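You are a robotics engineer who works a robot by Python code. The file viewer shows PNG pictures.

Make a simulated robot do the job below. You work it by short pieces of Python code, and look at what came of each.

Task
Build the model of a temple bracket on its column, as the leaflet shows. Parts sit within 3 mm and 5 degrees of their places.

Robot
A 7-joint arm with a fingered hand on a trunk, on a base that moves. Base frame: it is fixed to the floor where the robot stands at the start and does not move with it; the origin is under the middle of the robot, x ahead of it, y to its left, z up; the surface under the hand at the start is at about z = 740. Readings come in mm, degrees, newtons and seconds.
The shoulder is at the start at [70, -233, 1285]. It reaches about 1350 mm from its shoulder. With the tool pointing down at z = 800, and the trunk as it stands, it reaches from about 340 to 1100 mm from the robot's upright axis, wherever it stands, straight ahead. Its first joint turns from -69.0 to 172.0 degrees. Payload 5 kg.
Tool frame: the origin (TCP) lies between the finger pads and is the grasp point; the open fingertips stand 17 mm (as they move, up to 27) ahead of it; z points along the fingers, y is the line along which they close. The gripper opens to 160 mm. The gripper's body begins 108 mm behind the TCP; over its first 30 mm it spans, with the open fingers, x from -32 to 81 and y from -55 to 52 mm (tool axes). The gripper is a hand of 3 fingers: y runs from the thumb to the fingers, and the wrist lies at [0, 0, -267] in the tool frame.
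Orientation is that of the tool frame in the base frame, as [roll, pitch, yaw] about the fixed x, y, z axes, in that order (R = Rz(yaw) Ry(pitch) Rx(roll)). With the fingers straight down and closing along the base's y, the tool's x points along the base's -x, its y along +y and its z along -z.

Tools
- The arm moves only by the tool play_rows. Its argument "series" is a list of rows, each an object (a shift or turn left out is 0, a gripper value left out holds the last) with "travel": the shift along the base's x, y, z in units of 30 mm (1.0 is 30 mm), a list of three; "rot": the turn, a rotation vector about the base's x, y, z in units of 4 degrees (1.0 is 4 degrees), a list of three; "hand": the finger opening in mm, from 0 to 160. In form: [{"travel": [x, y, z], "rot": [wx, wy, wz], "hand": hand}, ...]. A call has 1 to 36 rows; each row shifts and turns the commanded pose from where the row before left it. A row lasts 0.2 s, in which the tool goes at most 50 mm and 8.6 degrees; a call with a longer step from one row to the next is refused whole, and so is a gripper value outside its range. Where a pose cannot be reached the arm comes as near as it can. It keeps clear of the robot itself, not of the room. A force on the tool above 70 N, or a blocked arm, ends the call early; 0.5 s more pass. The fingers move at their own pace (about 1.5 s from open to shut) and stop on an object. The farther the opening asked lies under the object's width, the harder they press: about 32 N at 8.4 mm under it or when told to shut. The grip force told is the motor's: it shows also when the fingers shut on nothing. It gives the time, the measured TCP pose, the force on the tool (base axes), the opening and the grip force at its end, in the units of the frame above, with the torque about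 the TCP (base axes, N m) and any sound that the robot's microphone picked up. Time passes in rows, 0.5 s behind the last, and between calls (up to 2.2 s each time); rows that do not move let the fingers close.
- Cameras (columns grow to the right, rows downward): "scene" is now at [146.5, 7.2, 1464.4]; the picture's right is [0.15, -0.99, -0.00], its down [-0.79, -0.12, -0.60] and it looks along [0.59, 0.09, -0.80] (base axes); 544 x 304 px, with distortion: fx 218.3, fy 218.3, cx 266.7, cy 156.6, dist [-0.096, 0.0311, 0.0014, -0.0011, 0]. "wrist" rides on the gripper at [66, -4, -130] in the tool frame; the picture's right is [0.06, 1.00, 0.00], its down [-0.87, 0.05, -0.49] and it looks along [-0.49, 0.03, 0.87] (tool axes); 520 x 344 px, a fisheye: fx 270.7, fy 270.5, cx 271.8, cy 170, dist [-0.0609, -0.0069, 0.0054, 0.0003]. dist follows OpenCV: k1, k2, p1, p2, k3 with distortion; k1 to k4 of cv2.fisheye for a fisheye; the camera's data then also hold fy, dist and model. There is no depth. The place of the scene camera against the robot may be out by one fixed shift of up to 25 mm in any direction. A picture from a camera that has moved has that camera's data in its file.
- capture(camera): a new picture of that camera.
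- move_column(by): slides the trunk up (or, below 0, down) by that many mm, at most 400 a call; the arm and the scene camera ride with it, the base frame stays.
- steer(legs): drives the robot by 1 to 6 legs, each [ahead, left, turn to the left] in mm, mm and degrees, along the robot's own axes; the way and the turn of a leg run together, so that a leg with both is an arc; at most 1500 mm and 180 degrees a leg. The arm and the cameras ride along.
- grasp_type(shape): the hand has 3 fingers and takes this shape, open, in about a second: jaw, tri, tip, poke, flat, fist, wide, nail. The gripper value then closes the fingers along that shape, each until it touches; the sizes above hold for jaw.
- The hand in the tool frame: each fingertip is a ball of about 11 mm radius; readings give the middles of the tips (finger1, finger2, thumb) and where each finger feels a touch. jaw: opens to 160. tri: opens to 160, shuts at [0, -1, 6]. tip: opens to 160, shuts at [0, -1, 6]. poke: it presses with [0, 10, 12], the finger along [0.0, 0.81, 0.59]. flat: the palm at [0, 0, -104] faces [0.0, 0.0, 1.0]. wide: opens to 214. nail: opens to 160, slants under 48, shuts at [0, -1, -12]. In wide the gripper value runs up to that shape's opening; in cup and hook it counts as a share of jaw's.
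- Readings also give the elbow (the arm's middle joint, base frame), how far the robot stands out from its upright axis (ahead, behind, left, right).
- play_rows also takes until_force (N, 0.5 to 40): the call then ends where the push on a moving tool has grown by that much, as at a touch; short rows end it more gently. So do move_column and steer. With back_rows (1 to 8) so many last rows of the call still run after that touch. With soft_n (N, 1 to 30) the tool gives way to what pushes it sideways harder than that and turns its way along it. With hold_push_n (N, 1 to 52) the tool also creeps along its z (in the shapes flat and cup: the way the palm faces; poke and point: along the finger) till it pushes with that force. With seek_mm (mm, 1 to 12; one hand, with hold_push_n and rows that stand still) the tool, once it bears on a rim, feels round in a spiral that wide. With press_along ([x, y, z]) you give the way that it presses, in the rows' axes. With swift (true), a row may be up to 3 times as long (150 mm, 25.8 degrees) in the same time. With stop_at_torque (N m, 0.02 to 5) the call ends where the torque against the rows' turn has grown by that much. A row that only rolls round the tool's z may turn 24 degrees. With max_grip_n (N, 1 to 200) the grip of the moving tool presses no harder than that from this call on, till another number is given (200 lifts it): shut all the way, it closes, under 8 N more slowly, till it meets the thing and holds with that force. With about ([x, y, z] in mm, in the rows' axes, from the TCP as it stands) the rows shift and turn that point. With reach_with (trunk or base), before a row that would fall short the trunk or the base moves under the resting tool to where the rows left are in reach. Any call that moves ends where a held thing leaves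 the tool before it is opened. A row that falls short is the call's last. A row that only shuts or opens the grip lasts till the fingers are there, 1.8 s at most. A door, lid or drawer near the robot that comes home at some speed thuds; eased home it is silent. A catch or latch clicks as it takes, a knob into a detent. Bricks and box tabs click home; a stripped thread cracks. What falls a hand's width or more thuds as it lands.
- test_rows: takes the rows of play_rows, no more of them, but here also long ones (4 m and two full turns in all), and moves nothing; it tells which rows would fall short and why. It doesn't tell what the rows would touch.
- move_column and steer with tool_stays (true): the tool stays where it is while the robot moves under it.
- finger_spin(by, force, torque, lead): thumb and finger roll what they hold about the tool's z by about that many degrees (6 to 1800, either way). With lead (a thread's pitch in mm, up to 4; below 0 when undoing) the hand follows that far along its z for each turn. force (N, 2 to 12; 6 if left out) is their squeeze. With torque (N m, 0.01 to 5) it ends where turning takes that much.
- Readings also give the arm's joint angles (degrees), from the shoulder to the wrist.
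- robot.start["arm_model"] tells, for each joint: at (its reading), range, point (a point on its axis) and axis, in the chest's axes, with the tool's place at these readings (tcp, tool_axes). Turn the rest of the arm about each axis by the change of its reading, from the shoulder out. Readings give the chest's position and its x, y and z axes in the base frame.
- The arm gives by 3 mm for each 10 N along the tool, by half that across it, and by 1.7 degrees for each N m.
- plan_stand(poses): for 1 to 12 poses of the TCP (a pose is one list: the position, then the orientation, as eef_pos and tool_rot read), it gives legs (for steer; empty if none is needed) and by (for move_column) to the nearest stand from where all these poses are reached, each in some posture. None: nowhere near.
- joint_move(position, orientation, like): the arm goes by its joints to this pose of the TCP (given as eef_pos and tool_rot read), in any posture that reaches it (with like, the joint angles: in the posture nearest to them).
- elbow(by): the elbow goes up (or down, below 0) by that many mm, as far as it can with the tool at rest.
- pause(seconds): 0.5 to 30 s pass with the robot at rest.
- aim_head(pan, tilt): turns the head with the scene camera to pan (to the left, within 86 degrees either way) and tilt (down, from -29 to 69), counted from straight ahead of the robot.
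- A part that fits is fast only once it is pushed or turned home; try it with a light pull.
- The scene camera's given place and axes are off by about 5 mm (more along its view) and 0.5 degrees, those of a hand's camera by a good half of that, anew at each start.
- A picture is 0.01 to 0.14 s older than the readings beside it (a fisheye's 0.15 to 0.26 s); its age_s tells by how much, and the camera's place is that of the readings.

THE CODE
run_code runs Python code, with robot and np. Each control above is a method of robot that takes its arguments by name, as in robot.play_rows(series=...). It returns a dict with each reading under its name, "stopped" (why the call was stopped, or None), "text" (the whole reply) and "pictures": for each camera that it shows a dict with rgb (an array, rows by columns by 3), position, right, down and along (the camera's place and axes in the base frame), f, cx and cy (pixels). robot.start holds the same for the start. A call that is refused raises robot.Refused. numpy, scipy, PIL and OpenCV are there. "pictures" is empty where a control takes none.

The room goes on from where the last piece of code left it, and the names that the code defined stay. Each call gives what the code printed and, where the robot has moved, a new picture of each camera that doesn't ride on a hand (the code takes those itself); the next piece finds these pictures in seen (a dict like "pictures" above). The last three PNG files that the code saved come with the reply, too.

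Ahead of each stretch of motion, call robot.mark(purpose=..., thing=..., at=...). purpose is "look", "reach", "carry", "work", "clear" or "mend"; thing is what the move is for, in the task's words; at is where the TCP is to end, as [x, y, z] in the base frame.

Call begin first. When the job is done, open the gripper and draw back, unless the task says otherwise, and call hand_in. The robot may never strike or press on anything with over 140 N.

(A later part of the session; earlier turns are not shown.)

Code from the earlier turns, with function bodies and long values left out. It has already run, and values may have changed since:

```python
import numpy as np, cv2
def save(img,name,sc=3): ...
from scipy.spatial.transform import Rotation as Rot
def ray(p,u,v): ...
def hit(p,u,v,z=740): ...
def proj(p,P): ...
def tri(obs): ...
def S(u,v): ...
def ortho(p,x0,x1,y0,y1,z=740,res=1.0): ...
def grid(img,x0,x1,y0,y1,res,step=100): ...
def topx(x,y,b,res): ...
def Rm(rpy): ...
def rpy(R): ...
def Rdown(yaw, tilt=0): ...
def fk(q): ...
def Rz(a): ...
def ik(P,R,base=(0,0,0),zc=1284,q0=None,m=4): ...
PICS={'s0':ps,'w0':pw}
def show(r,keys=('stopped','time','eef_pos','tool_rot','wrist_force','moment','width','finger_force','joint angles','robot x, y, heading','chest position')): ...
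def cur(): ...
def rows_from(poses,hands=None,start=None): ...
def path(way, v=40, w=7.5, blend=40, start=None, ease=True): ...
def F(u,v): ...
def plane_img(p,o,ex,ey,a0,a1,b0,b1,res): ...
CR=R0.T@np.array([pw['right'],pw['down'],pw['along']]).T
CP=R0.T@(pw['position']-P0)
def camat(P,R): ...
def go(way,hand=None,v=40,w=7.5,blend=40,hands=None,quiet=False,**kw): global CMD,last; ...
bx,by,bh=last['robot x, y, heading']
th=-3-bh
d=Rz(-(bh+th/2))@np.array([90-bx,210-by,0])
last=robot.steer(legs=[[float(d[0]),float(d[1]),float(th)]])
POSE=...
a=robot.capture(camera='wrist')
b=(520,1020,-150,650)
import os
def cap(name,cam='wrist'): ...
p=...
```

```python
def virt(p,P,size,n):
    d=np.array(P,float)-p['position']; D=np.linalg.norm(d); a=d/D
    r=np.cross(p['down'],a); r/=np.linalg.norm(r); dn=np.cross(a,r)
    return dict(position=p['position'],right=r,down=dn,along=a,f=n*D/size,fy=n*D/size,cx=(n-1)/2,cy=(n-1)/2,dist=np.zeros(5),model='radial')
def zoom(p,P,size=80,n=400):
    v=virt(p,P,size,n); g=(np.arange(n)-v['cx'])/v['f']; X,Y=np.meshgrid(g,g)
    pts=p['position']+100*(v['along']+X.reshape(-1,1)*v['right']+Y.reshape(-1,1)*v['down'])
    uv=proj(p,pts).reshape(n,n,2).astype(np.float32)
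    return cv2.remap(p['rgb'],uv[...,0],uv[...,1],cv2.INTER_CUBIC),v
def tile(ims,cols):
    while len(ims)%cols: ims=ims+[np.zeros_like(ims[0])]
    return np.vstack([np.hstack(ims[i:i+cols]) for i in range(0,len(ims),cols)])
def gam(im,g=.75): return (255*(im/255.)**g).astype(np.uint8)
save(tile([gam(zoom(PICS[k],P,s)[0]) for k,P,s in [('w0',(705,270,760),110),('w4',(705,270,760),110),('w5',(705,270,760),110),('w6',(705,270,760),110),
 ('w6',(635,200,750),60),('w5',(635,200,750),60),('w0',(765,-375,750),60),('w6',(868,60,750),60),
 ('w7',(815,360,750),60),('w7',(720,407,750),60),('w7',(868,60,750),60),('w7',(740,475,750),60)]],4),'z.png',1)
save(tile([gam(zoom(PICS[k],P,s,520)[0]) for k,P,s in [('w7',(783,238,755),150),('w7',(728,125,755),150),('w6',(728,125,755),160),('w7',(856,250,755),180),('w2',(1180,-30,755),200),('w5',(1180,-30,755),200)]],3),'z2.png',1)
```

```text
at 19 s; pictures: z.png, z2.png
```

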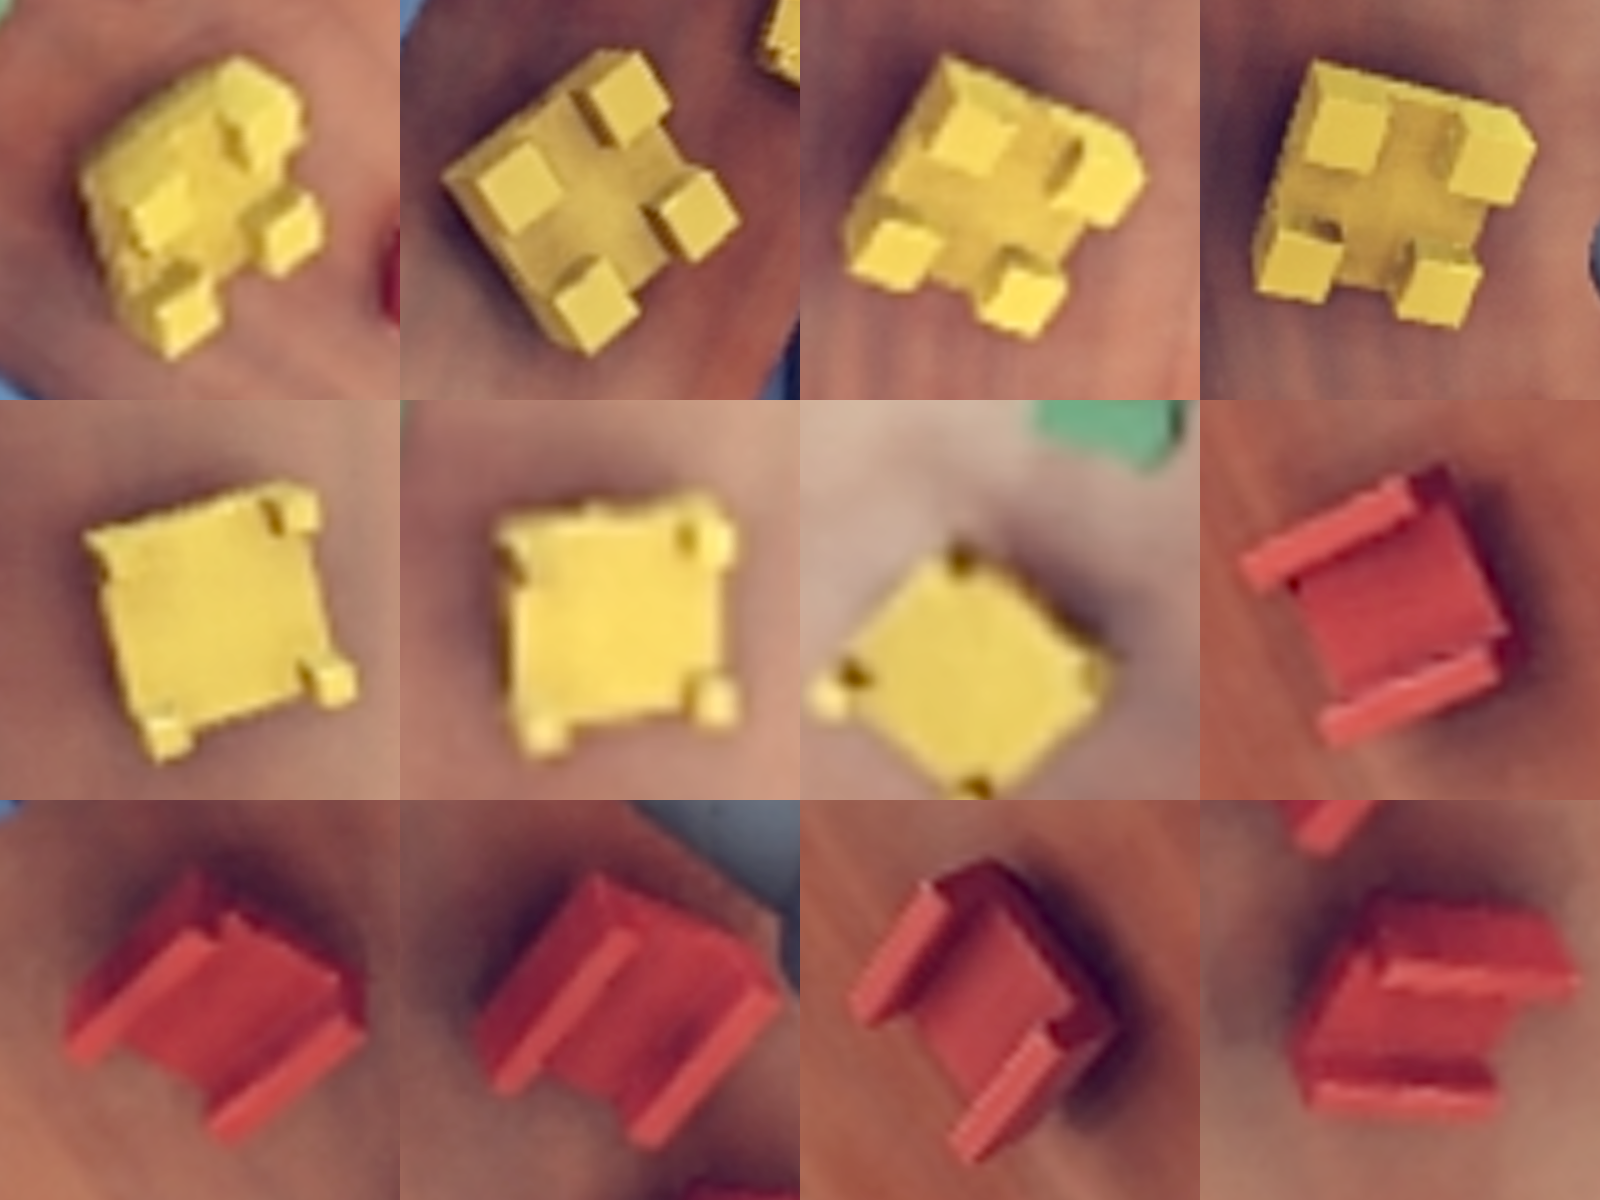

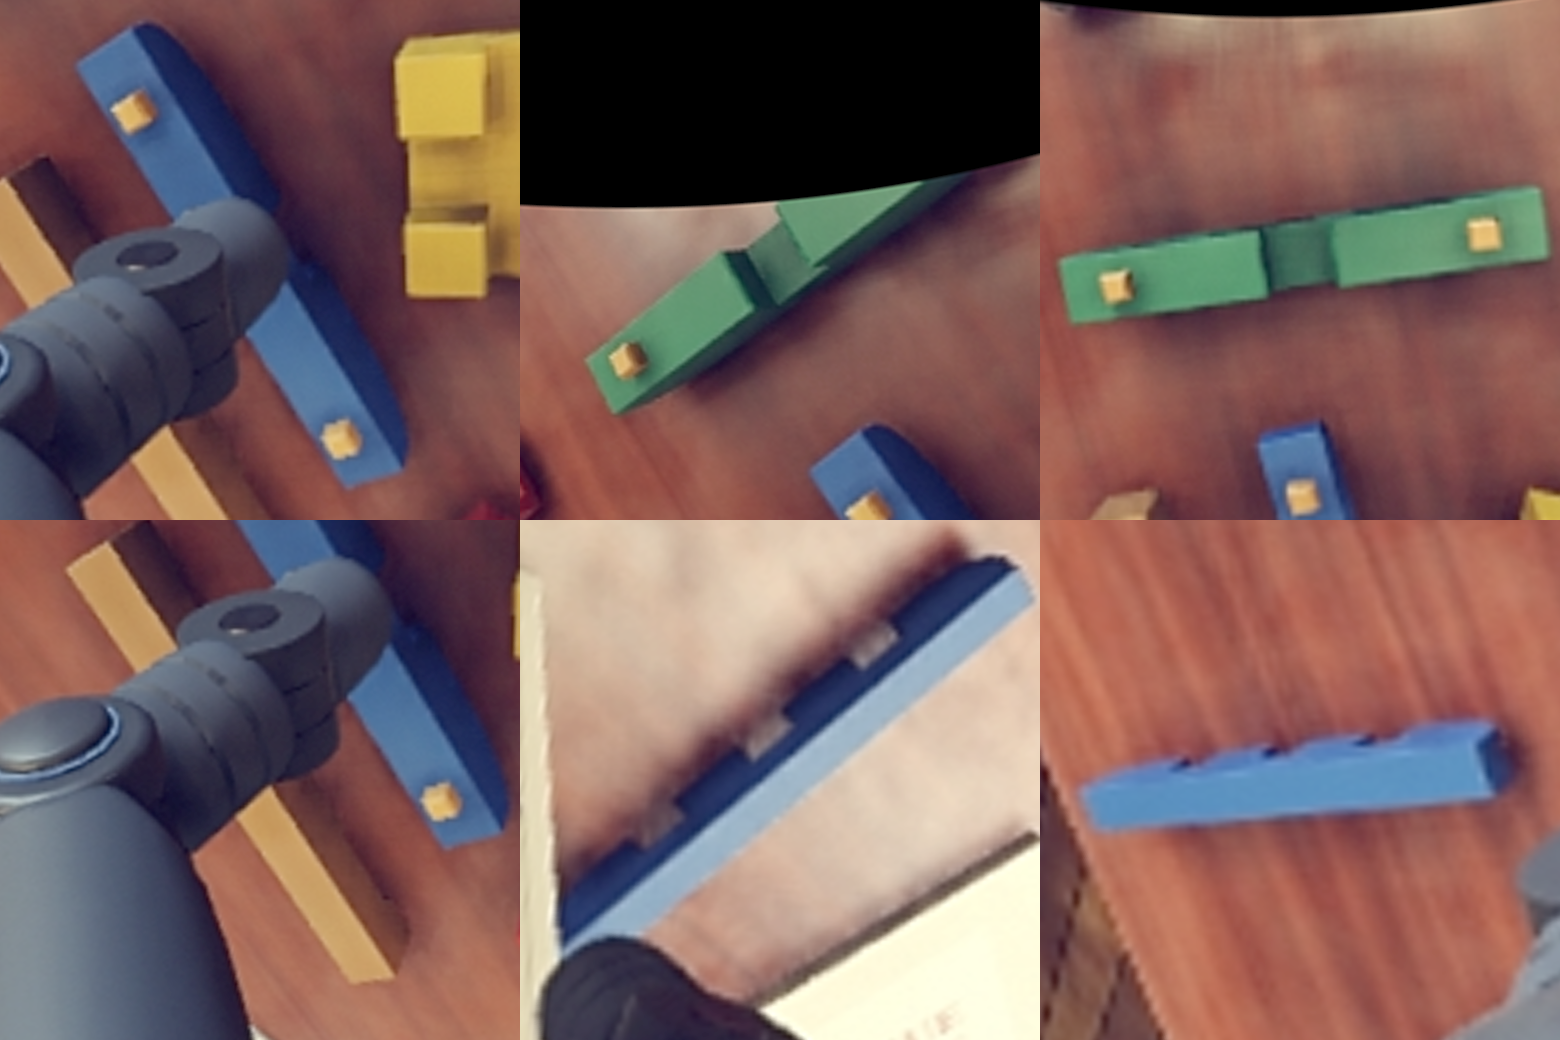

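```python
def T2(a,pa,b,pb): return tri([(PICS[a],*S(*pa)),(PICS[b],*S(*pb))])
for n,a,b in [('cap',(675,257),(929,430)),('cap',(929,268),(1082,467)),('cap',(679,483),(888,568)),('cap',(906,492),(1031,593)),
 ('blue',(383,262),(696,364)),('blue',(437,223),(750,356)),('blue',(625,666),(788,677)),('blue',(672,650),(832,670)),('bpeg',(423,305),(733,410)),('bpeg',(612,622),(801,650)),
 ('green',(203,150),(524,210)),('green',(219,201),(534,263)),('gpeg',(232,150),(568,230)),
 ('beam',(276,396),(552,432)),('beam',(313,369),(601,424)),('beam',(545,797),(677,768)),('beam',(587,791),(716,765)),('beambot',(348,347),(607,404)),
 ('red',(72,275),(309,264)),('red',(100,339),(333,330)),('red',(1057,726),(1069,752)),('red',(1116,664),(1116,709))]:
    print(n,*T2('w7',a,'w6',b))
```

```text
cap [710.4 226.8 769.4] [array([-0.,  0.]), array([-0., -0.])]
cap [666.5 269.7 768.6] [array([ 0.2, -0.2]), array([-0.2,  0.1])]
cap [750.4 269.4 772.8] [array([ 0.3, -1.3]), array([-0.4,  0.8])]
cap [707.1 310.6 772.7] [array([ 0.6, -2. ]), array([-0.6,  1.2])]
blue [770.  166.3 763. ] [array([ 0.4, -1. ]), array([-0.4,  0.7])]
blue [750.9 173.  763.8] [array([-0.2,  0.4]), array([ 0.2, -0.3])]
blue [817.9 305.7 761.7] [array([ 0.1, -1.5]), array([-0.2,  1.1])]
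blue [797.9 309.4 765.2] [array([ 0.1, -1.8]), array([-0.3,  1.2])]
bpeg [766.2 185.7 770.4] [array([ 0.4, -1.2]), array([-0.5,  0.8])]
bpeg [800.2 288.  771.6] [array([ 0.1, -1.2]), array([-0.2,  0.8])]
green [788.8  85.4 764.6] [array([ 0.3, -0.6]), array([-0.3,  0.5])]
green [796.7 103.2 764.7] [array([ 0.2, -0.5]), array([-0.2,  0.4])]
gpeg [777.5 100.9 770.5] [array([ 0.2, -0.4]), array([-0.2,  0.3])]
beam [832.7 159.6 762. ] [array([ 0.4, -1.6]), array([-0.5,  1.2])]
beam [813.2 166.8 763.5] [array([ 0.3, -1.2]), array([-0.4,  0.9])]
beam [895.8 328.3 764.4] [array([-0.1, -1. ]), array([-0. ,  0.7])]
beam [877.7 336.  764.2] [array([-0.1, -1.3]), array([-0.,  1.])]
beambot [817.6 166.5 736.6] [array([ 0.1, -0.3]), array([-0.1,  0.2])]
red [877.4  41.8 761.6] [array([-0. ,  0.2]), array([ 0.1, -0.1])]
red [888.4  70.2 759. ] [array([ 0.1, -0.3]), array([-0.1,  0.3])]
red [725.9 422.3 764.2] [array([-0.1, -1.7]), array([-0.1,  1.2])]
red [696.8 422.2 752.4] [array([-0. , -3.1]), array([-0.3,  2.1])]
at 19 s; pictures: none, as the robot has not moved
```

```python
src=r'''
from scipy.spatial import ConvexHull
from scipy.ndimage import map_coordinates, gaussian_filter
def hexa(x0,x1,y0,y1,z0,z1,top=None):
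    a0,a1,b0,b1=top if top is not None else (x0,x1,y0,y1)
    return np.array([[x0,y0,z0],[x1,y0,z0],[x1,y1,z0],[x0,y1,z0],[a0,b0,z1],[a1,b0,z1],[a1,b1,z1],[a0,b1,z1]],float)
def prism(poly,w):
    poly=np.array(poly,float); n=len(poly)
    return np.r_[np.c_[poly[:,0],np.full(n,-w/2),poly[:,1]],np.c_[poly[:,0],np.full(n,w/2),poly[:,1]]]
def cyl(r0,r1,z0,z1,n=32):
    a=np.arange(n)*2*np.pi/n
    return np.r_[np.c_[r0*np.cos(a),r0*np.sin(a),np.full(n,z0)],np.c_[r1*np.cos(a),r1*np.sin(a),np.full(n,z1)]]
def sq(x,y,a,z0,z1,a1=None):
    a1=a if a1 is None else a1
    return hexa(x-a/2,x+a/2,y-a/2,y+a/2,z0,z1,(x-a1/2,x+a1/2,y-a1/2,y+a1/2))
D=lambda k: PAR[k][0]
def m_arm(L,px,notches,top):
    w,h,nw=D('w'),D('h'),D('nw'); out=[]; he=D('he'); cl=D('cl'); xo=notches[-1]+nw/2
    for s in (1,-1):
        out.append((prism([(s*xo,0),(s*(L/2-cl),0),(s*(L/2-cl*.3),(h-he)*.36),(s*L/2,h-he),(s*L/2,h),(s*xo,h)],w),'arm'))
        if px: 
            out.append((sq(s*px,0,D('ps'),h,h+D('ph')-D('pc')),'peg')); out.append((sq(s*px,0,D('ps'),h+D('ph')-D('pc'),h+D('ph'),D('pt')),'peg'))
    for x in notches: out.append((hexa(x-nw/2,x+nw/2,-w/2,w/2,*((0,h/2) if top else (h/2,h))),''))
    for a,b in zip(notches[:-1],notches[1:]): out.append((hexa(a+nw/2,b-nw/2,-w/2,w/2,0,h),''))
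    return out
def m_block(pre,cross):
    a,c,ht,hf,H,b=[D(pre+k) for k in ('a','c','ht','hf','H','b')]
    out=[(sq(0,0,b,0,ht,a),'taper'),(sq(0,0,a,ht,hf),'')]
    for s in (1,-1):
        y0,y1=sorted((s*c/2,s*a/2))
        if cross:
            for t in (1,-1):
                x0,x1=sorted((t*c/2,t*a/2)); out.append((hexa(x0,x1,y0,y1,hf,H),''))
        else: out.append((hexa(-a/2,a/2,y0,y1,hf,H),''))
    return out
def m_col():
    a,h=D('Pa'),D('Ph'); H=D('CH'); r=D('Cr')
    return [(sq(0,0,a,0,h),''),(cyl(r,r,h,H-D('Cc')),'cylno'),(cyl(r,D('Crt'),H-D('Cc'),H),'cyltop'),(sq(0,0,D('Ts'),H,H+D('Th')-D('Tc')),''),(sq(0,0,D('Ts'),H+D('Th')-D('Tc'),H+D('Th'),D('Tt')),'')]
ARMD=['w','h','nw','he','cl']; PEGD=['ps','ph','pc','pt']; BD=['a','c','ht','hf','H','b']
KINDS={'gs':(lambda:m_arm(D('Ls'),D('px'),[0],True),ARMD+PEGD+['Ls','px']),
 'bs':(lambda:m_arm(D('Ls'),D('px'),[0],False),ARMD+PEGD+['Ls','px']),
 'gl':(lambda:m_arm(D('Ll'),D('pxl'),[0],True),ARMD+PEGD+['Ll','pxl']),
 'bl':(lambda:m_arm(D('Lb'),0,[-D('px'),0,D('px')],False),ARMD+['Lb','px']),
 'ws':(lambda:[(hexa(-D('Lws')/2,D('Lws')/2,-D('ww')/2,D('ww')/2,0,D('wh')),'')],['Lws','ww','wh']),
 'wl':(lambda:[(hexa(-D('Lwl')/2,D('Lwl')/2,-D('ww')/2,D('ww')/2,0,D('wh')),'')],['Lwl','ww','wh']),
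 'cap':(lambda:m_block('K',True),['K'+k for k in BD]),
 'red':(lambda:m_block('R',False),['R'+k for k in BD]),
 'yel':(lambda:m_block('R',True),['R'+k for k in BD]),
 'col':(m_col,['Pa','Ph','CH','Cr','Crt','Cc','Ts','Th','Tc','Tt'])}
def verts(kind): return np.vstack([s[0] for s in KINDS[kind][0]()])
_GC={}
def geom(kind,step=2.0):
    key=(kind,step,tuple(round(D(k),2) for k in KINDS[kind][1]))
    if key in _GC: return _GC[key]
    sol=KINDS[kind][0](); H=[np.unique(np.round(ConvexHull(v).equations,6),axis=0) for v,_ in sol]
    V=np.vstack([v for v,_ in sol]); I=[];J=[];Tt=[];Wt=[]; o=0
    for v,tag in sol:
        n=len(v)//2; E=[]
        for i in range(n):
            j=(i+1)%n
            if tag=='cylno': continue
            if tag=='cyltop': E+=[(n+i,n+j,1)]; continue
            if tag=='arm':
                wt=0.02 if i in (1,2) else 1
                E+=[(i,j,wt),(n+i,n+j,wt)]
                if i not in (1,2,3): E+=[(i,n+i,1)]
            else: E+=[(i,j,1),(n+i,n+j,1),(i,n+i,1)]
        for i,j,wt in E:
            L=np.linalg.norm(v[i]-v[j]); m=max(1,int(round((L-1.5)/step)))
            mg=min(.75/L,.3)
            for t in mg+(1-2*mg)*(np.arange(m)+.5)/m: I.append(o+i);J.append(o+j);Tt.append(t);Wt.append(wt)
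        o+=len(v)
    I,J,Tt,Wt=map(np.array,(I,J,Tt,Wt)); X=V[I]+(V[J]-V[I])*Tt[:,None]; d=V[J]-V[I]; d/=np.linalg.norm(d,axis=1)[:,None]
    u=np.cross(d,[.31,.53,.79]); u/=np.linalg.norm(u,axis=1)[:,None]; v=np.cross(d,u); ang=(np.arange(36)+.37)*np.pi/18
    Q=X[:,None]+.2*(u[:,None]*np.cos(ang)[None,:,None]+v[:,None]*np.sin(ang)[None,:,None])
    ins=np.zeros(Q.shape[:2],bool)
    for h in H: ins|=((Q@h[:,:3].T+h[:,3])<1e-5).all(-1)
    fr=ins.mean(1); keep=(np.abs(fr-.5)>.04)&(fr<.95)
    _,ui=np.unique(np.round(X,2),axis=0,return_index=True); m=np.zeros(len(X),bool); m[ui]=True; keep&=m
    _GC[key]=dict(H=H,I=I[keep],J=J[keep],T=Tt[keep],W=np.where(fr[keep]>.5,.5,1)*Wt[keep],X=X[keep],d=d[keep],V=V,rad=np.linalg.norm(V,axis=1).max()); return _GC[key]
def rv(x): return Rot.from_rotvec(np.radians(x)).as_matrix()
def camof(k):
    p=PICS[k]; C=np.array([p['right'],p['down'],p['along']]).T; u,_,vt=np.linalg.svd(C); C=u@vt
    if p['model']=='fisheye':
        he=PAR['he6']; pos=p['position']+C@CR.T@he[:3]; C=C@rv(he[3:])
    else:
        he=PAR['sc6']; pos=p['position']+he[:3]; C=C@rv(he[3:])
    if 'pic_'+k in PAR:
        c=PAR['pic_'+k]; pos=pos+c[:3]; C=rv(c[3:])@C
    q=dict(p); q.update(position=pos,right=C[:,0],down=C[:,1],along=C[:,2]); return q
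def toolof(k,corr=True):
    p=PICS[k]; C=np.array([p['right'],p['down'],p['along']]).T; u,_,vt=np.linalg.svd(C@CR.T); R=u@vt; P=p['position']-R@CP
    if corr and 'pic_'+k in PAR:
        c=PAR['pic_'+k]; pos=p['position']+c[:3]; R=rv(c[3:])@R; P=pos-R@CP
    return P,R
FLIP=np.diag([1,-1,-1.])
def poseof(n,k=None):
    x=PAR[n]; on=PARTS[n]['on']; R=rv([x[3],x[4],0])@Rz(x[5]); P=x[:3].copy()
    if on=='table': P[2]+=D('tz')
    elif on=='hand':
        Pt,Rt=toolof(k); P=Pt+Rt@FLIP@P; R=Rt@FLIP@R
    elif on!='world':
        Pt,Rt=poseof(on,k); P=Pt+Rt@P; R=Rt@R
    return P,R
def addpart(n,kind,x,on='table',sig=None):
    PARTS[n]=dict(kind=kind,on=on); PAR[n]=np.array(x,float)
    PRI[n]=(PAR[n].copy(),np.array(sig if sig is not None else [20,20,.01,.01,.01,20.]))
def occluded(cpos,X,others,k):
    occ=np.zeros(len(X),bool)
    for n in others:
        P,R=poseof(n,k); g=geom(PARTS[n]['kind']); o=R.T@(cpos-P); Xl=(X-P)@R; d=Xl-o; L=np.linalg.norm(d,axis=1)
        tt=np.clip(-(d@o)/L**2,0,1); near=np.where(np.linalg.norm(o+d*tt[:,None],axis=1)<g['rad']+1)[0]
        if not len(near): continue
        d=d[near]; L=L[near]
        for h in g['H']:
            a=d@h[:,:3].T; b=-(h[:,:3]@o+h[:,3]+.03)
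            with np.errstate(divide='ignore',invalid='ignore'): t=b/a
            t0=np.where(a<0,t,-np.inf).max(1); t1=np.where(a>0,t,np.inf).min(1)
            occ[near]|=(t0<t1)&(t0<1-.5/L)&(t1>0)
    return occ
def prep(k):
    p=PICS[k]
    if 'f3' not in p:
        im=p['rgb'].astype(np.float32); Y=im@np.array([.299,.587,.114],np.float32)
        p['f3']=np.stack([Y,.45*(im[...,0]-Y),.45*(im[...,2]-Y)],-1)
        g=cv2.GaussianBlur(im,(0,0),.8); mx=g.max(-1); mn=g.min(-1); sat=(mx-mn)/np.maximum(mx,1)
        m=((g[...,2]>=g[...,0]-3)&(g[...,2]>=g[...,1]-4)&(sat<.47)&(mx<165))|(mx<12)
        m=cv2.morphologyEx(m.astype(np.uint8),cv2.MORPH_OPEN,np.ones((5,5),np.uint8))
        m=cv2.morphologyEx(m,cv2.MORPH_CLOSE,np.ones((5,5),np.uint8))
        if p['model']=='fisheye':
            nl,lab=cv2.connectedComponents(m); ids=np.unique(np.r_[lab[-1],lab[0,0],lab[0,-1]]); m=np.isin(lab,ids[ids>0]).astype(np.uint8)
        else: m[:]=0
        p['mask']=cv2.dilate(m,cv2.getStructuringElement(cv2.MORPH_ELLIPSE,(7,7)))>0
    return p
def visible(k,n,scene,usemask=True):
    p=prep(k); c=camof(k); g=geom(PARTS[n]['kind']); P,R=poseof(n,k); X=g['X']@R.T+P; d=g['d']@R.T
    uv=proj(c,X); Hh,Ww=p['rgb'].shape[:2]
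    ok=(uv[:,0]>3)&(uv[:,0]<Ww-4)&(uv[:,1]>3)&(uv[:,1]<Hh-4)&((X-c['position'])@c['along']>10)
    idx=np.where(ok)[0]
    if usemask: idx=idx[~p['mask'][np.round(uv[idx,1]).astype(int),np.round(uv[idx,0]).astype(int)]]
    if len(idx): idx=idx[~occluded(c['position'],X[idx],set(scene)|{n},k)]
    t=(proj(c,X[idx]+.5*d[idx])-uv[idx]) if len(idx) else np.zeros((0,2)); tl=np.linalg.norm(t,axis=1)
    return idx,uv[idx],t/np.maximum(tl,1e-9)[:,None],tl*2,g
def measure(k,n,scene,Rr):
    idx,uv,t,tl,g=visible(k,n,scene)
    if len(idx)<6: return None
    p=PICS[k]; nr=np.c_[-t[:,1],t[:,0]]; s=np.arange(-Rr-1,Rr+1.01,.25)
    prof=0
    for o in (-.8,0,.8):
        Q=uv[:,None]+nr[:,None]*s[None,:,None]+o*t[:,None]
        prof=prof+cv2.remap(p['f3'],Q[...,0].astype(np.float32),Q[...,1].astype(np.float32),cv2.INTER_CUBIC,borderMode=cv2.BORDER_REPLICATE)/3
    G=np.linalg.norm(gaussian_filter(prof,(0,2.2,0),order=(0,1,0),mode='nearest'),axis=-1)*4
    pk=np.zeros_like(G,bool); pk[:,1:-1]=(G[:,1:-1]>G[:,:-2])&(G[:,1:-1]>=G[:,2:]); pk&=(np.abs(s)<=Rr)[None]
    sc=np.where(pk,np.minimum(G,25)*np.exp(-.5*(s/(Rr*.6))**2),0); j=np.clip(sc.argmax(1),1,len(s)-2); a=np.arange(len(j))
    g0,g1,g2=G[a,j-1],G[a,j],G[a,j+1]; off=s[j]+.25*np.clip(.5*(g0-g2)/np.minimum(g0-2*g1+g2,-1e-6),-1,1)
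    w=np.clip((g1-2.5)/10,0,1)*(sc.max(1)>0)*g['W'][idx]*np.clip(tl*2/2.,0,1)
    dd=uv[None]-uv[:,None]; dn=np.abs((dd*nr[:,None]).sum(-1)); dt=np.abs((dd*t[:,None]).sum(-1))
    close=((dn>.35)&(dn<2.2)&(dt<2)&(np.abs(t@t.T)>.8)).any(1); w=w*np.where(close,.15,1)
    m=w>.005
    if m.sum()<6: return None
    return dict(k=k,n=n,I=g['I'][idx][m],J=g['J'][idx][m],T=g['T'][idx][m],nr=nr[m],tg=(uv+nr*off[:,None])[m],w=w[m])
def resid(ms,V=None,c=None):
    V=verts(PARTS[ms['n']]['kind']) if V is None else V; P,R=poseof(ms['n'],ms['k'])
    X=V[ms['I']]+(V[ms['J']]-V[ms['I']])*ms['T'][:,None]
    return ((proj(c or camof(ms['k']),X@R.T+P)-ms['tg'])*ms['nr']).sum(1)
def chain(n):
    out=[n]; on=PARTS[n]['on']
    return out+(['tz'] if on=='table' else [] if on in('hand','world') else chain(on))
def fit(obs,free,Rs=(5,4,3,2,1.5,1.5),scene=None,verbose=True,sg=1.0):
    # obs: {pic:[parts]}; scene: {pic:[occluders]}
    free=list(dict.fromkeys(free)); off={}; o=0
    for f in free: off[f]=o; o+=len(PAR[f])
    for Rr in Rs:
        MS=[m for k,ns in obs.items() for n in ns for m in [measure(k,n,(scene or {}).get(k,ns),Rr)] if m]
        Js=[]
        for m in MS:
            kind=PARTS[m['n']]['kind']; V=verts(kind); c=camof(m['k']); r=resid(m,V,c); J=np.zeros((len(r),o))
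            cams=['he6','sc6','pic_'+m['k']]
            for f in cams+chain(m['n'])+KINDS[kind][1]:
                if f not in off: continue
                for i in range(len(PAR[f])):
                    if PRI[f][1][i]<=.011: continue
                    PAR[f][i]+=.02; J[:,off[f]+i]=(resid(m,None if f in KINDS[kind][1] else V,None if f in cams else c)-r)/.02; PAR[f][i]-=.02
            Js.append((r,J,m['w']))
        if not Js: print('no edges'); return
        r=np.concatenate([a[0] for a in Js]); J=np.vstack([a[1] for a in Js]); w0=np.concatenate([a[2] for a in Js])/sg**2
        pm=np.concatenate([PAR[f]-PRI[f][0] for f in free]); pw_=np.concatenate([1/PRI[f][1]**2 for f in free]); dx=np.zeros(o); cc=max(.35,Rr/4)
        for it in range(8):
            e=r+J@dx; w=w0/(1+(e/(cc*(2 if it<3 else 1)))**2); A=J.T@(J*w[:,None])+np.diag(pw_); dx=-np.linalg.solve(A,J.T@(w*r)+pw_*pm)
        for f in free: PAR[f]+=dx[off[f]:off[f]+len(PAR[f])]
    sd=np.sqrt(np.diag(np.linalg.inv(A))); SD.update({f:sd[off[f]:off[f]+len(PAR[f])] for f in free})
    e=r+J@dx
    if verbose:
        print('n',len(e),'wsum %.0f'%(w0.sum()*sg**2),'med|e| %.2f'%np.median(np.abs(e[w0*sg**2>.3])) )
        for f in free:
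            if len(PAR[f])>1: print(' ',f,np.round(PAR[f],2).tolist(),'+-',np.round(SD[f],2).tolist())
        t=' '.join(f'{f}={PAR[f][0]:.2f}({SD[f][0]:.2f})' for f in free if len(PAR[f])==1)
        if t: print(t)
    return MS
def view(k,P,size,parts,n=520,scene=None,g_=.8,col=(0,255,255)):
    c=camof(k)
    if isinstance(P,str): P0,R0=poseof(P,k); P=P0+R0@[0,0,geom(PARTS[P]['kind'])['V'][:,2].max()*.6]
    im,v=zoom(c,P,size,n); im=gam(im,g_).copy()
    for nm in parts:
        idx,uv,t,tl,g=visible(k,nm,scene or parts)
        if not len(idx): continue
        P0,R0=poseof(nm,k)
        for q in proj(v,g['X'][idx]@R0.T+P0):
            if 0<=q[0]<n and 0<=q[1]<n: cv2.circle(im,(int(q[0]*8),int(q[1]*8)),8,col,-1,cv2.LINE_AA,3)
    cv2.putText(im,k,(4,14),0,.5,(255,255,255),1); return im
'''
open('fitlib.py','w').write(src); exec(src)
PAR={};PRI={};PARTS={};SD={}
def setp(k,v,s): PAR[k]=np.atleast_1d(np.array(v,float)); PRI[k]=(PAR[k].copy(),np.broadcast_to(np.array(s,float),PAR[k].shape).copy())
for k,(v,s) in dict(w=(20,1),h=(24,2),nw=(21,1),he=(10,2),cl=(24,4),ps=(8,1),ph=(7,2),pc=(2,1),pt=(5.5,1),Ls=(144,3),px=(54,2),Ll=(252,5),pxl=(108,4),Lb=(230,10),Lws=(180,5),Lwl=(270,10),ww=(20,1),wh=(24,3),
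   Ka=(60,2),Kc=(21,1),Kht=(12,2),Khf=(20,2),KH=(31,3),Kb=(44,3),Ra=(32,2),Rc=(21.5,1),Rht=(7,2),Rhf=(12,2),RH=(20,2),Rb=(24,2),Pa=(160,5),Ph=(24,5),CH=(85,10),Cr=(28,3),Crt=(24,3),Cc=(5,2),Ts=(16,2),Th=(10,2),Tc=(3,1),Tt=(12,2),tz=(740,3)).items(): setp(k,v,s)
setp('he6',np.zeros(6),[3,3,3,.4,.4,.4]); setp('sc6',[20,0,0,0,0,0],[15,15,15,.6,.6,.6])
CP=np.array([65.7,-3.6,-129.9])
Cs=[PICS[k]['eef'][1].T@np.array([PICS[k]['right'],PICS[k]['down'],PICS[k]['along']]).T for k in PICS if 'eef' in PICS[k]]
CR=Rot.from_matrix(np.array(Cs)).mean().as_matrix()
addpart('cap','cap',[708.5,269,0,0,0,45]); addpart('bs','bs',[784,238.5,0,0,0,71.3]); addpart('g1','gs',[727,124,0,0,0,-24.5]); addpart('ws1','ws',[855,247.5,0,0,0,69.3])
addpart('y1','yel',[635,199,0,0,0,-3]); addpart('r1','red',[868,60,0,0,0,-19]); addpart('r2','red',[812,360,0,0,0,5]); addpart('r3','red',[720,406,0,0,0,10]); addpart('r4','red',[738,473,0,0,0,35]); addpart('r5','red',[790,582,0,0,0,127])
addpart('wl','wl',[880,528,0,0,0,52.5])
left=['cap','bs','g1','ws1','y1','r1','r2','r3','r4','r5','wl']
for k in ('w4','w5','w6','w7'): setp('pic_'+k,np.zeros(6),[1,1,1,.1,.1,.1])
def full(k,parts,sc=3,scene=None):
    p=prep(k); im=cv2.resize(p['rgb'],None,fx=sc,fy=sc,interpolation=cv2.INTER_CUBIC)
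    cs,_=cv2.findContours(cv2.resize(p['mask'].astype(np.uint8),None,fx=sc,fy=sc),cv2.RETR_LIST,cv2.CHAIN_APPROX_NONE); cv2.drawContours(im,cs,-1,(255,0,255),1)
    for n in parts:
        for q in visible(k,n,scene or parts)[1]: cv2.circle(im,tuple(int(x) for x in ((q+.5)*sc-.5)*8),8,(0,255,255),-1,cv2.LINE_AA,3)
    return im
save(full('w6',left),'a.png',1); save(full('w7',left),'b.png',1)
```

```text
at 19 s; pictures: a.png, b.png
```

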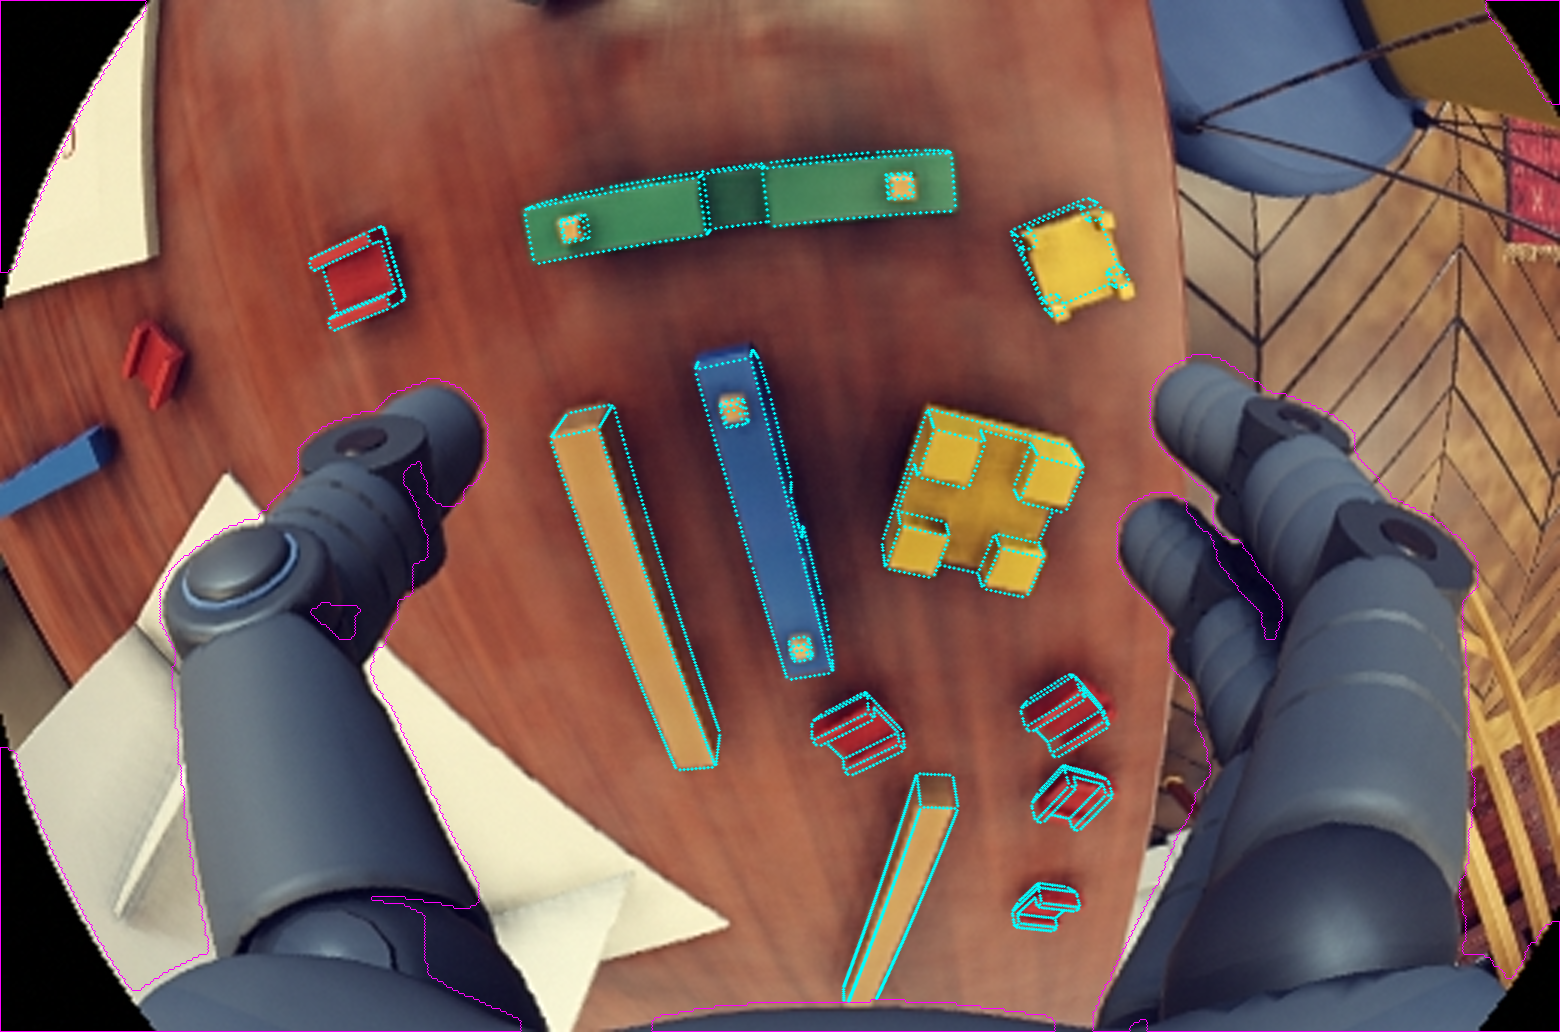

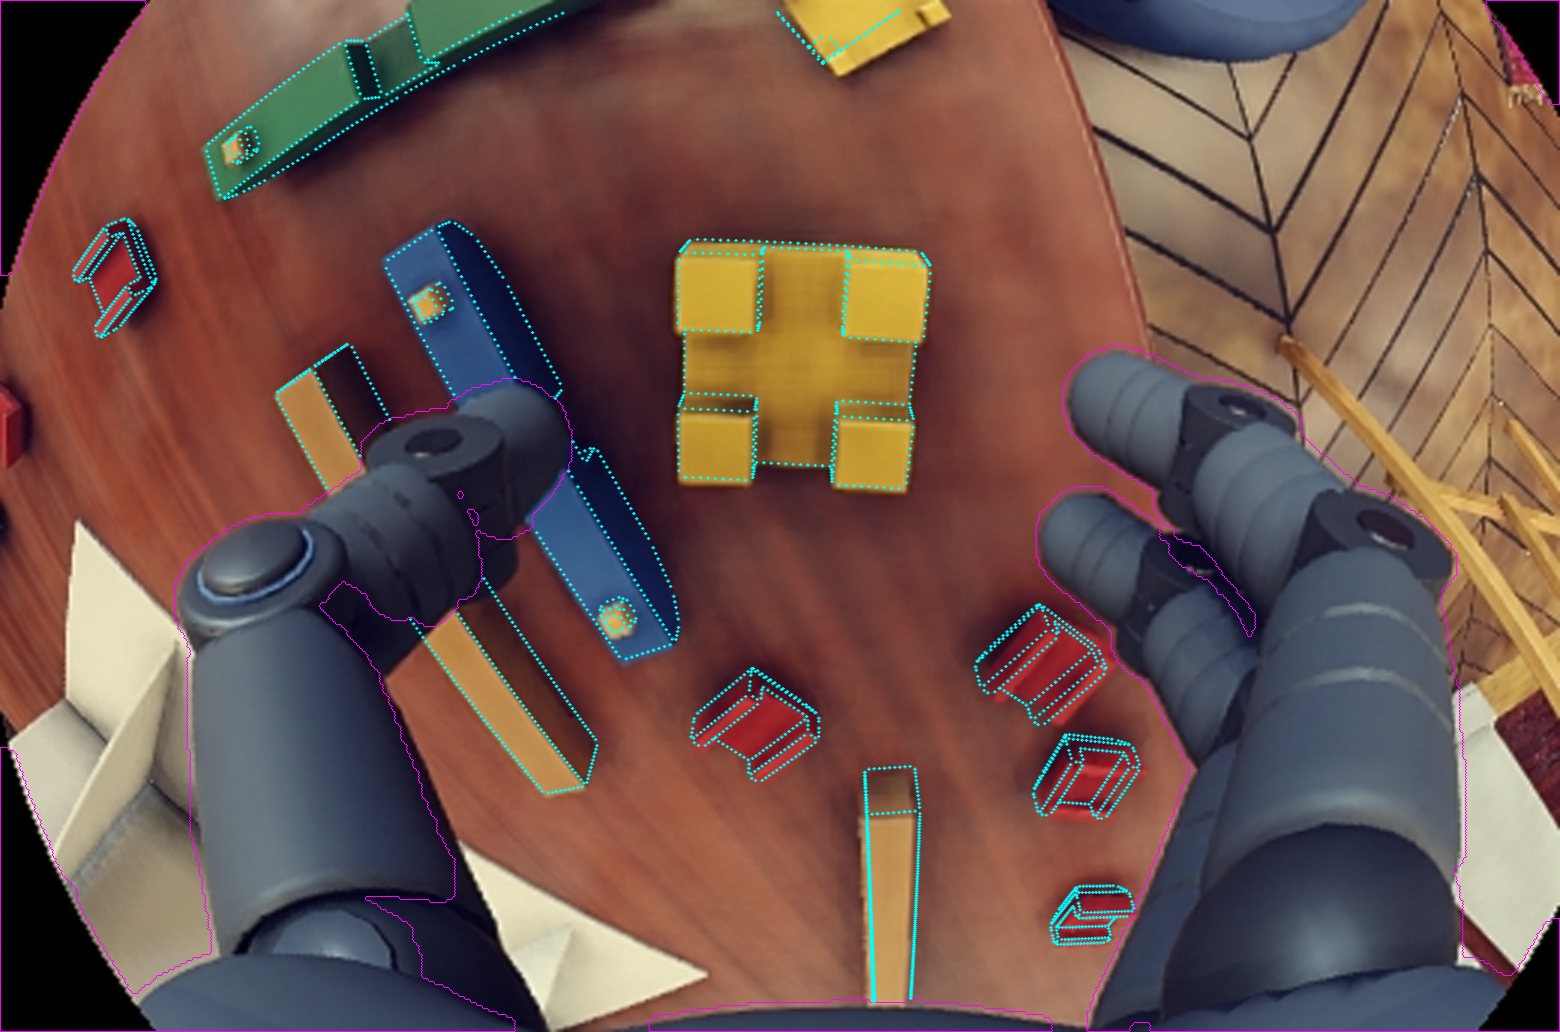

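```python
PAR['r4'][5]=125; PAR['r3'][:2]=[716,407]; PAR['r3'][5]=14; PAR['y1'][:2]=[633,204]
for n in left: PRI[n]=(PAR[n].copy(),PRI[n][1])
pics=['w4','w5','w6','w7']; big=['cap','bs','g1','ws1']
fit({k:big for k in pics},big+['he6','tz']+['pic_'+k for k in pics],Rs=(4,3,2),scene={k:left for k in pics})
fit({k:left for k in pics},[n for n in left if n not in big],Rs=(4,3,2),verbose=False)
dims=ARMD+PEGD+['Ls','px','Lws','Lwl','ww','wh']+['K'+k for k in BD]+['R'+k for k in BD]
MS=fit({k:left for k in pics},left+dims+['he6','tz']+['pic_'+k for k in pics],Rs=(3,2,2,1.5,1.5))
save(full('w6',left),'a.png',1); save(full('w7',left),'b.png',1)
```

```text
n 4384 wsum 2018 med|e| 0.22
  cap [707.57, 268.61, 0.0, 0.0, 0.0, 46.22] +- [2.05, 1.98, 0.01, 0.01, 0.01, 0.29]
  bs [782.72, 238.46, 0.0, 0.0, 0.0, 71.45] +- [2.09, 2.01, 0.01, 0.01, 0.01, 0.25]
  g1 [726.69, 125.27, 0.0, 0.0, 0.0, -24.79] +- [2.27, 2.01, 0.01, 0.01, 0.01, 0.26]
  ws1 [853.31, 247.97, 0.0, 0.0, 0.0, 69.5] +- [2.09, 2.07, 0.01, 0.01, 0.01, 0.25]
  he6 [0.47, 0.33, 1.3, -0.14, 0.11, -0.08] +- [2.02, 2.14, 2.15, 0.11, 0.15, 0.22]
  pic_w4 [-0.24, -1.1, -0.15, -0.08, 0.03, 0.02] +- [0.87, 0.86, 0.84, 0.09, 0.09, 0.09]
  pic_w5 [0.41, 1.1, -1.26, 0.02, 0.0, -0.06] +- [0.82, 0.71, 0.75, 0.09, 0.09, 0.08]
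  pic_w6 [0.47, 0.71, 0.98, 0.09, 0.0, -0.07] +- [0.65, 0.65, 0.62, 0.09, 0.09, 0.07]
  pic_w7 [-0.63, -0.7, 0.29, -0.05, -0.05, 0.12] +- [0.79, 0.77, 0.67, 0.09, 0.09, 0.07]
tz=741.22(2.15)
n 9483 wsum 3458 med|e| 0.14
  cap [706.14, 265.45, 0.0, 0.0, 0.0, 46.16] +- [1.98, 1.94, 0.01, 0.01, 0.01, 0.28]
  bs [781.51, 235.64, 0.0, 0.0, 0.0, 71.57] +- [2.0, 1.97, 0.01, 0.01, 0.01, 0.24]
  g1 [725.55, 122.56, 0.0, 0.0, 0.0, -24.74] +- [2.19, 2.09, 0.01, 0.01, 0.01, 0.25]
  ws1 [853.42, 245.98, 0.0, 0.0, 0.0, 69.68] +- [2.01, 2.02, 0.01, 0.01, 0.01, 0.24]
  y1 [631.36, 202.53, 0.0, 0.0, 0.0, -8.44] +- [2.13, 2.03, 0.01, 0.01, 0.01, 0.66]
  r1 [867.53, 58.27, 0.0, 0.0, 0.0, -19.13] +- [2.41, 2.26, 0.01, 0.01, 0.01, 0.87]
  r2 [809.48, 358.24, 0.0, 0.0, 0.0, 9.29] +- [1.93, 1.96, 0.01, 0.01, 0.01, 0.84]
  r3 [714.94, 406.37, 0.0, 0.0, 0.0, 20.57] +- [1.94, 1.93, 0.01, 0.01, 0.01, 0.84]
  r4 [733.42, 474.61, 0.0, 0.0, 0.0, 123.9] +- [1.95, 2.0, 0.01, 0.01, 0.01, 1.08]
  r5 [785.97, 585.25, 0.0, 0.0, 0.0, 124.74] +- [2.09, 2.28, 0.01, 0.01, 0.01, 2.2]
  wl [878.3, 524.15, 0.0, 0.0, 0.0, 52.68] +- [2.0, 2.24, 0.01, 0.01, 0.01, 0.25]
  he6 [1.58, -2.02, -0.23, 0.22, 0.42, 0.06] +- [2.1, 2.07, 2.21, 0.1, 0.14, 0.21]
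  pic_w4 [0.44, -0.7, 0.93, -0.05, 0.02, 0.01] +- [0.89, 0.89, 0.77, 0.09, 0.09, 0.07]
  pic_w5 [0.33, 0.83, -0.54, 0.04, 0.01, -0.12] +- [0.82, 0.78, 0.75, 0.08, 0.09, 0.06]
  pic_w6 [-0.03, 0.81, 0.78, 0.06, -0.0, -0.11] +- [0.65, 0.61, 0.6, 0.07, 0.08, 0.06]
  pic_w7 [-0.68, -0.91, -1.13, -0.07, 0.0, 0.23] +- [0.77, 0.77, 0.67, 0.07, 0.08, 0.06]
w=20.04(0.13) h=24.76(0.41) nw=21.69(0.43) he=10.04(1.97) cl=23.93(3.95) ps=7.86(0.34) ph=7.41(0.50) pc=1.75(0.84) pt=7.14(0.34) Ls=145.24(0.57) px=54.45(0.26) Lws=181.59(0.75) Lwl=262.18(1.69) ww=20.20(0.15) wh=22.35(0.38) Ka=58.89(0.27) Kc=21.27(0.20) Kht=12.65(0.67) Khf=22.21(0.59) KH=34.02(0.52) Kb=44.00(3.00) Ra=32.32(0.19) Rc=21.33(0.24) Rht=6.06(0.57) Rhf=10.52(0.47) RH=18.41(0.44) Rb=24.50(0.91) tz=739.70(2.21)
at 19 s; pictures: a.png, b.png
```

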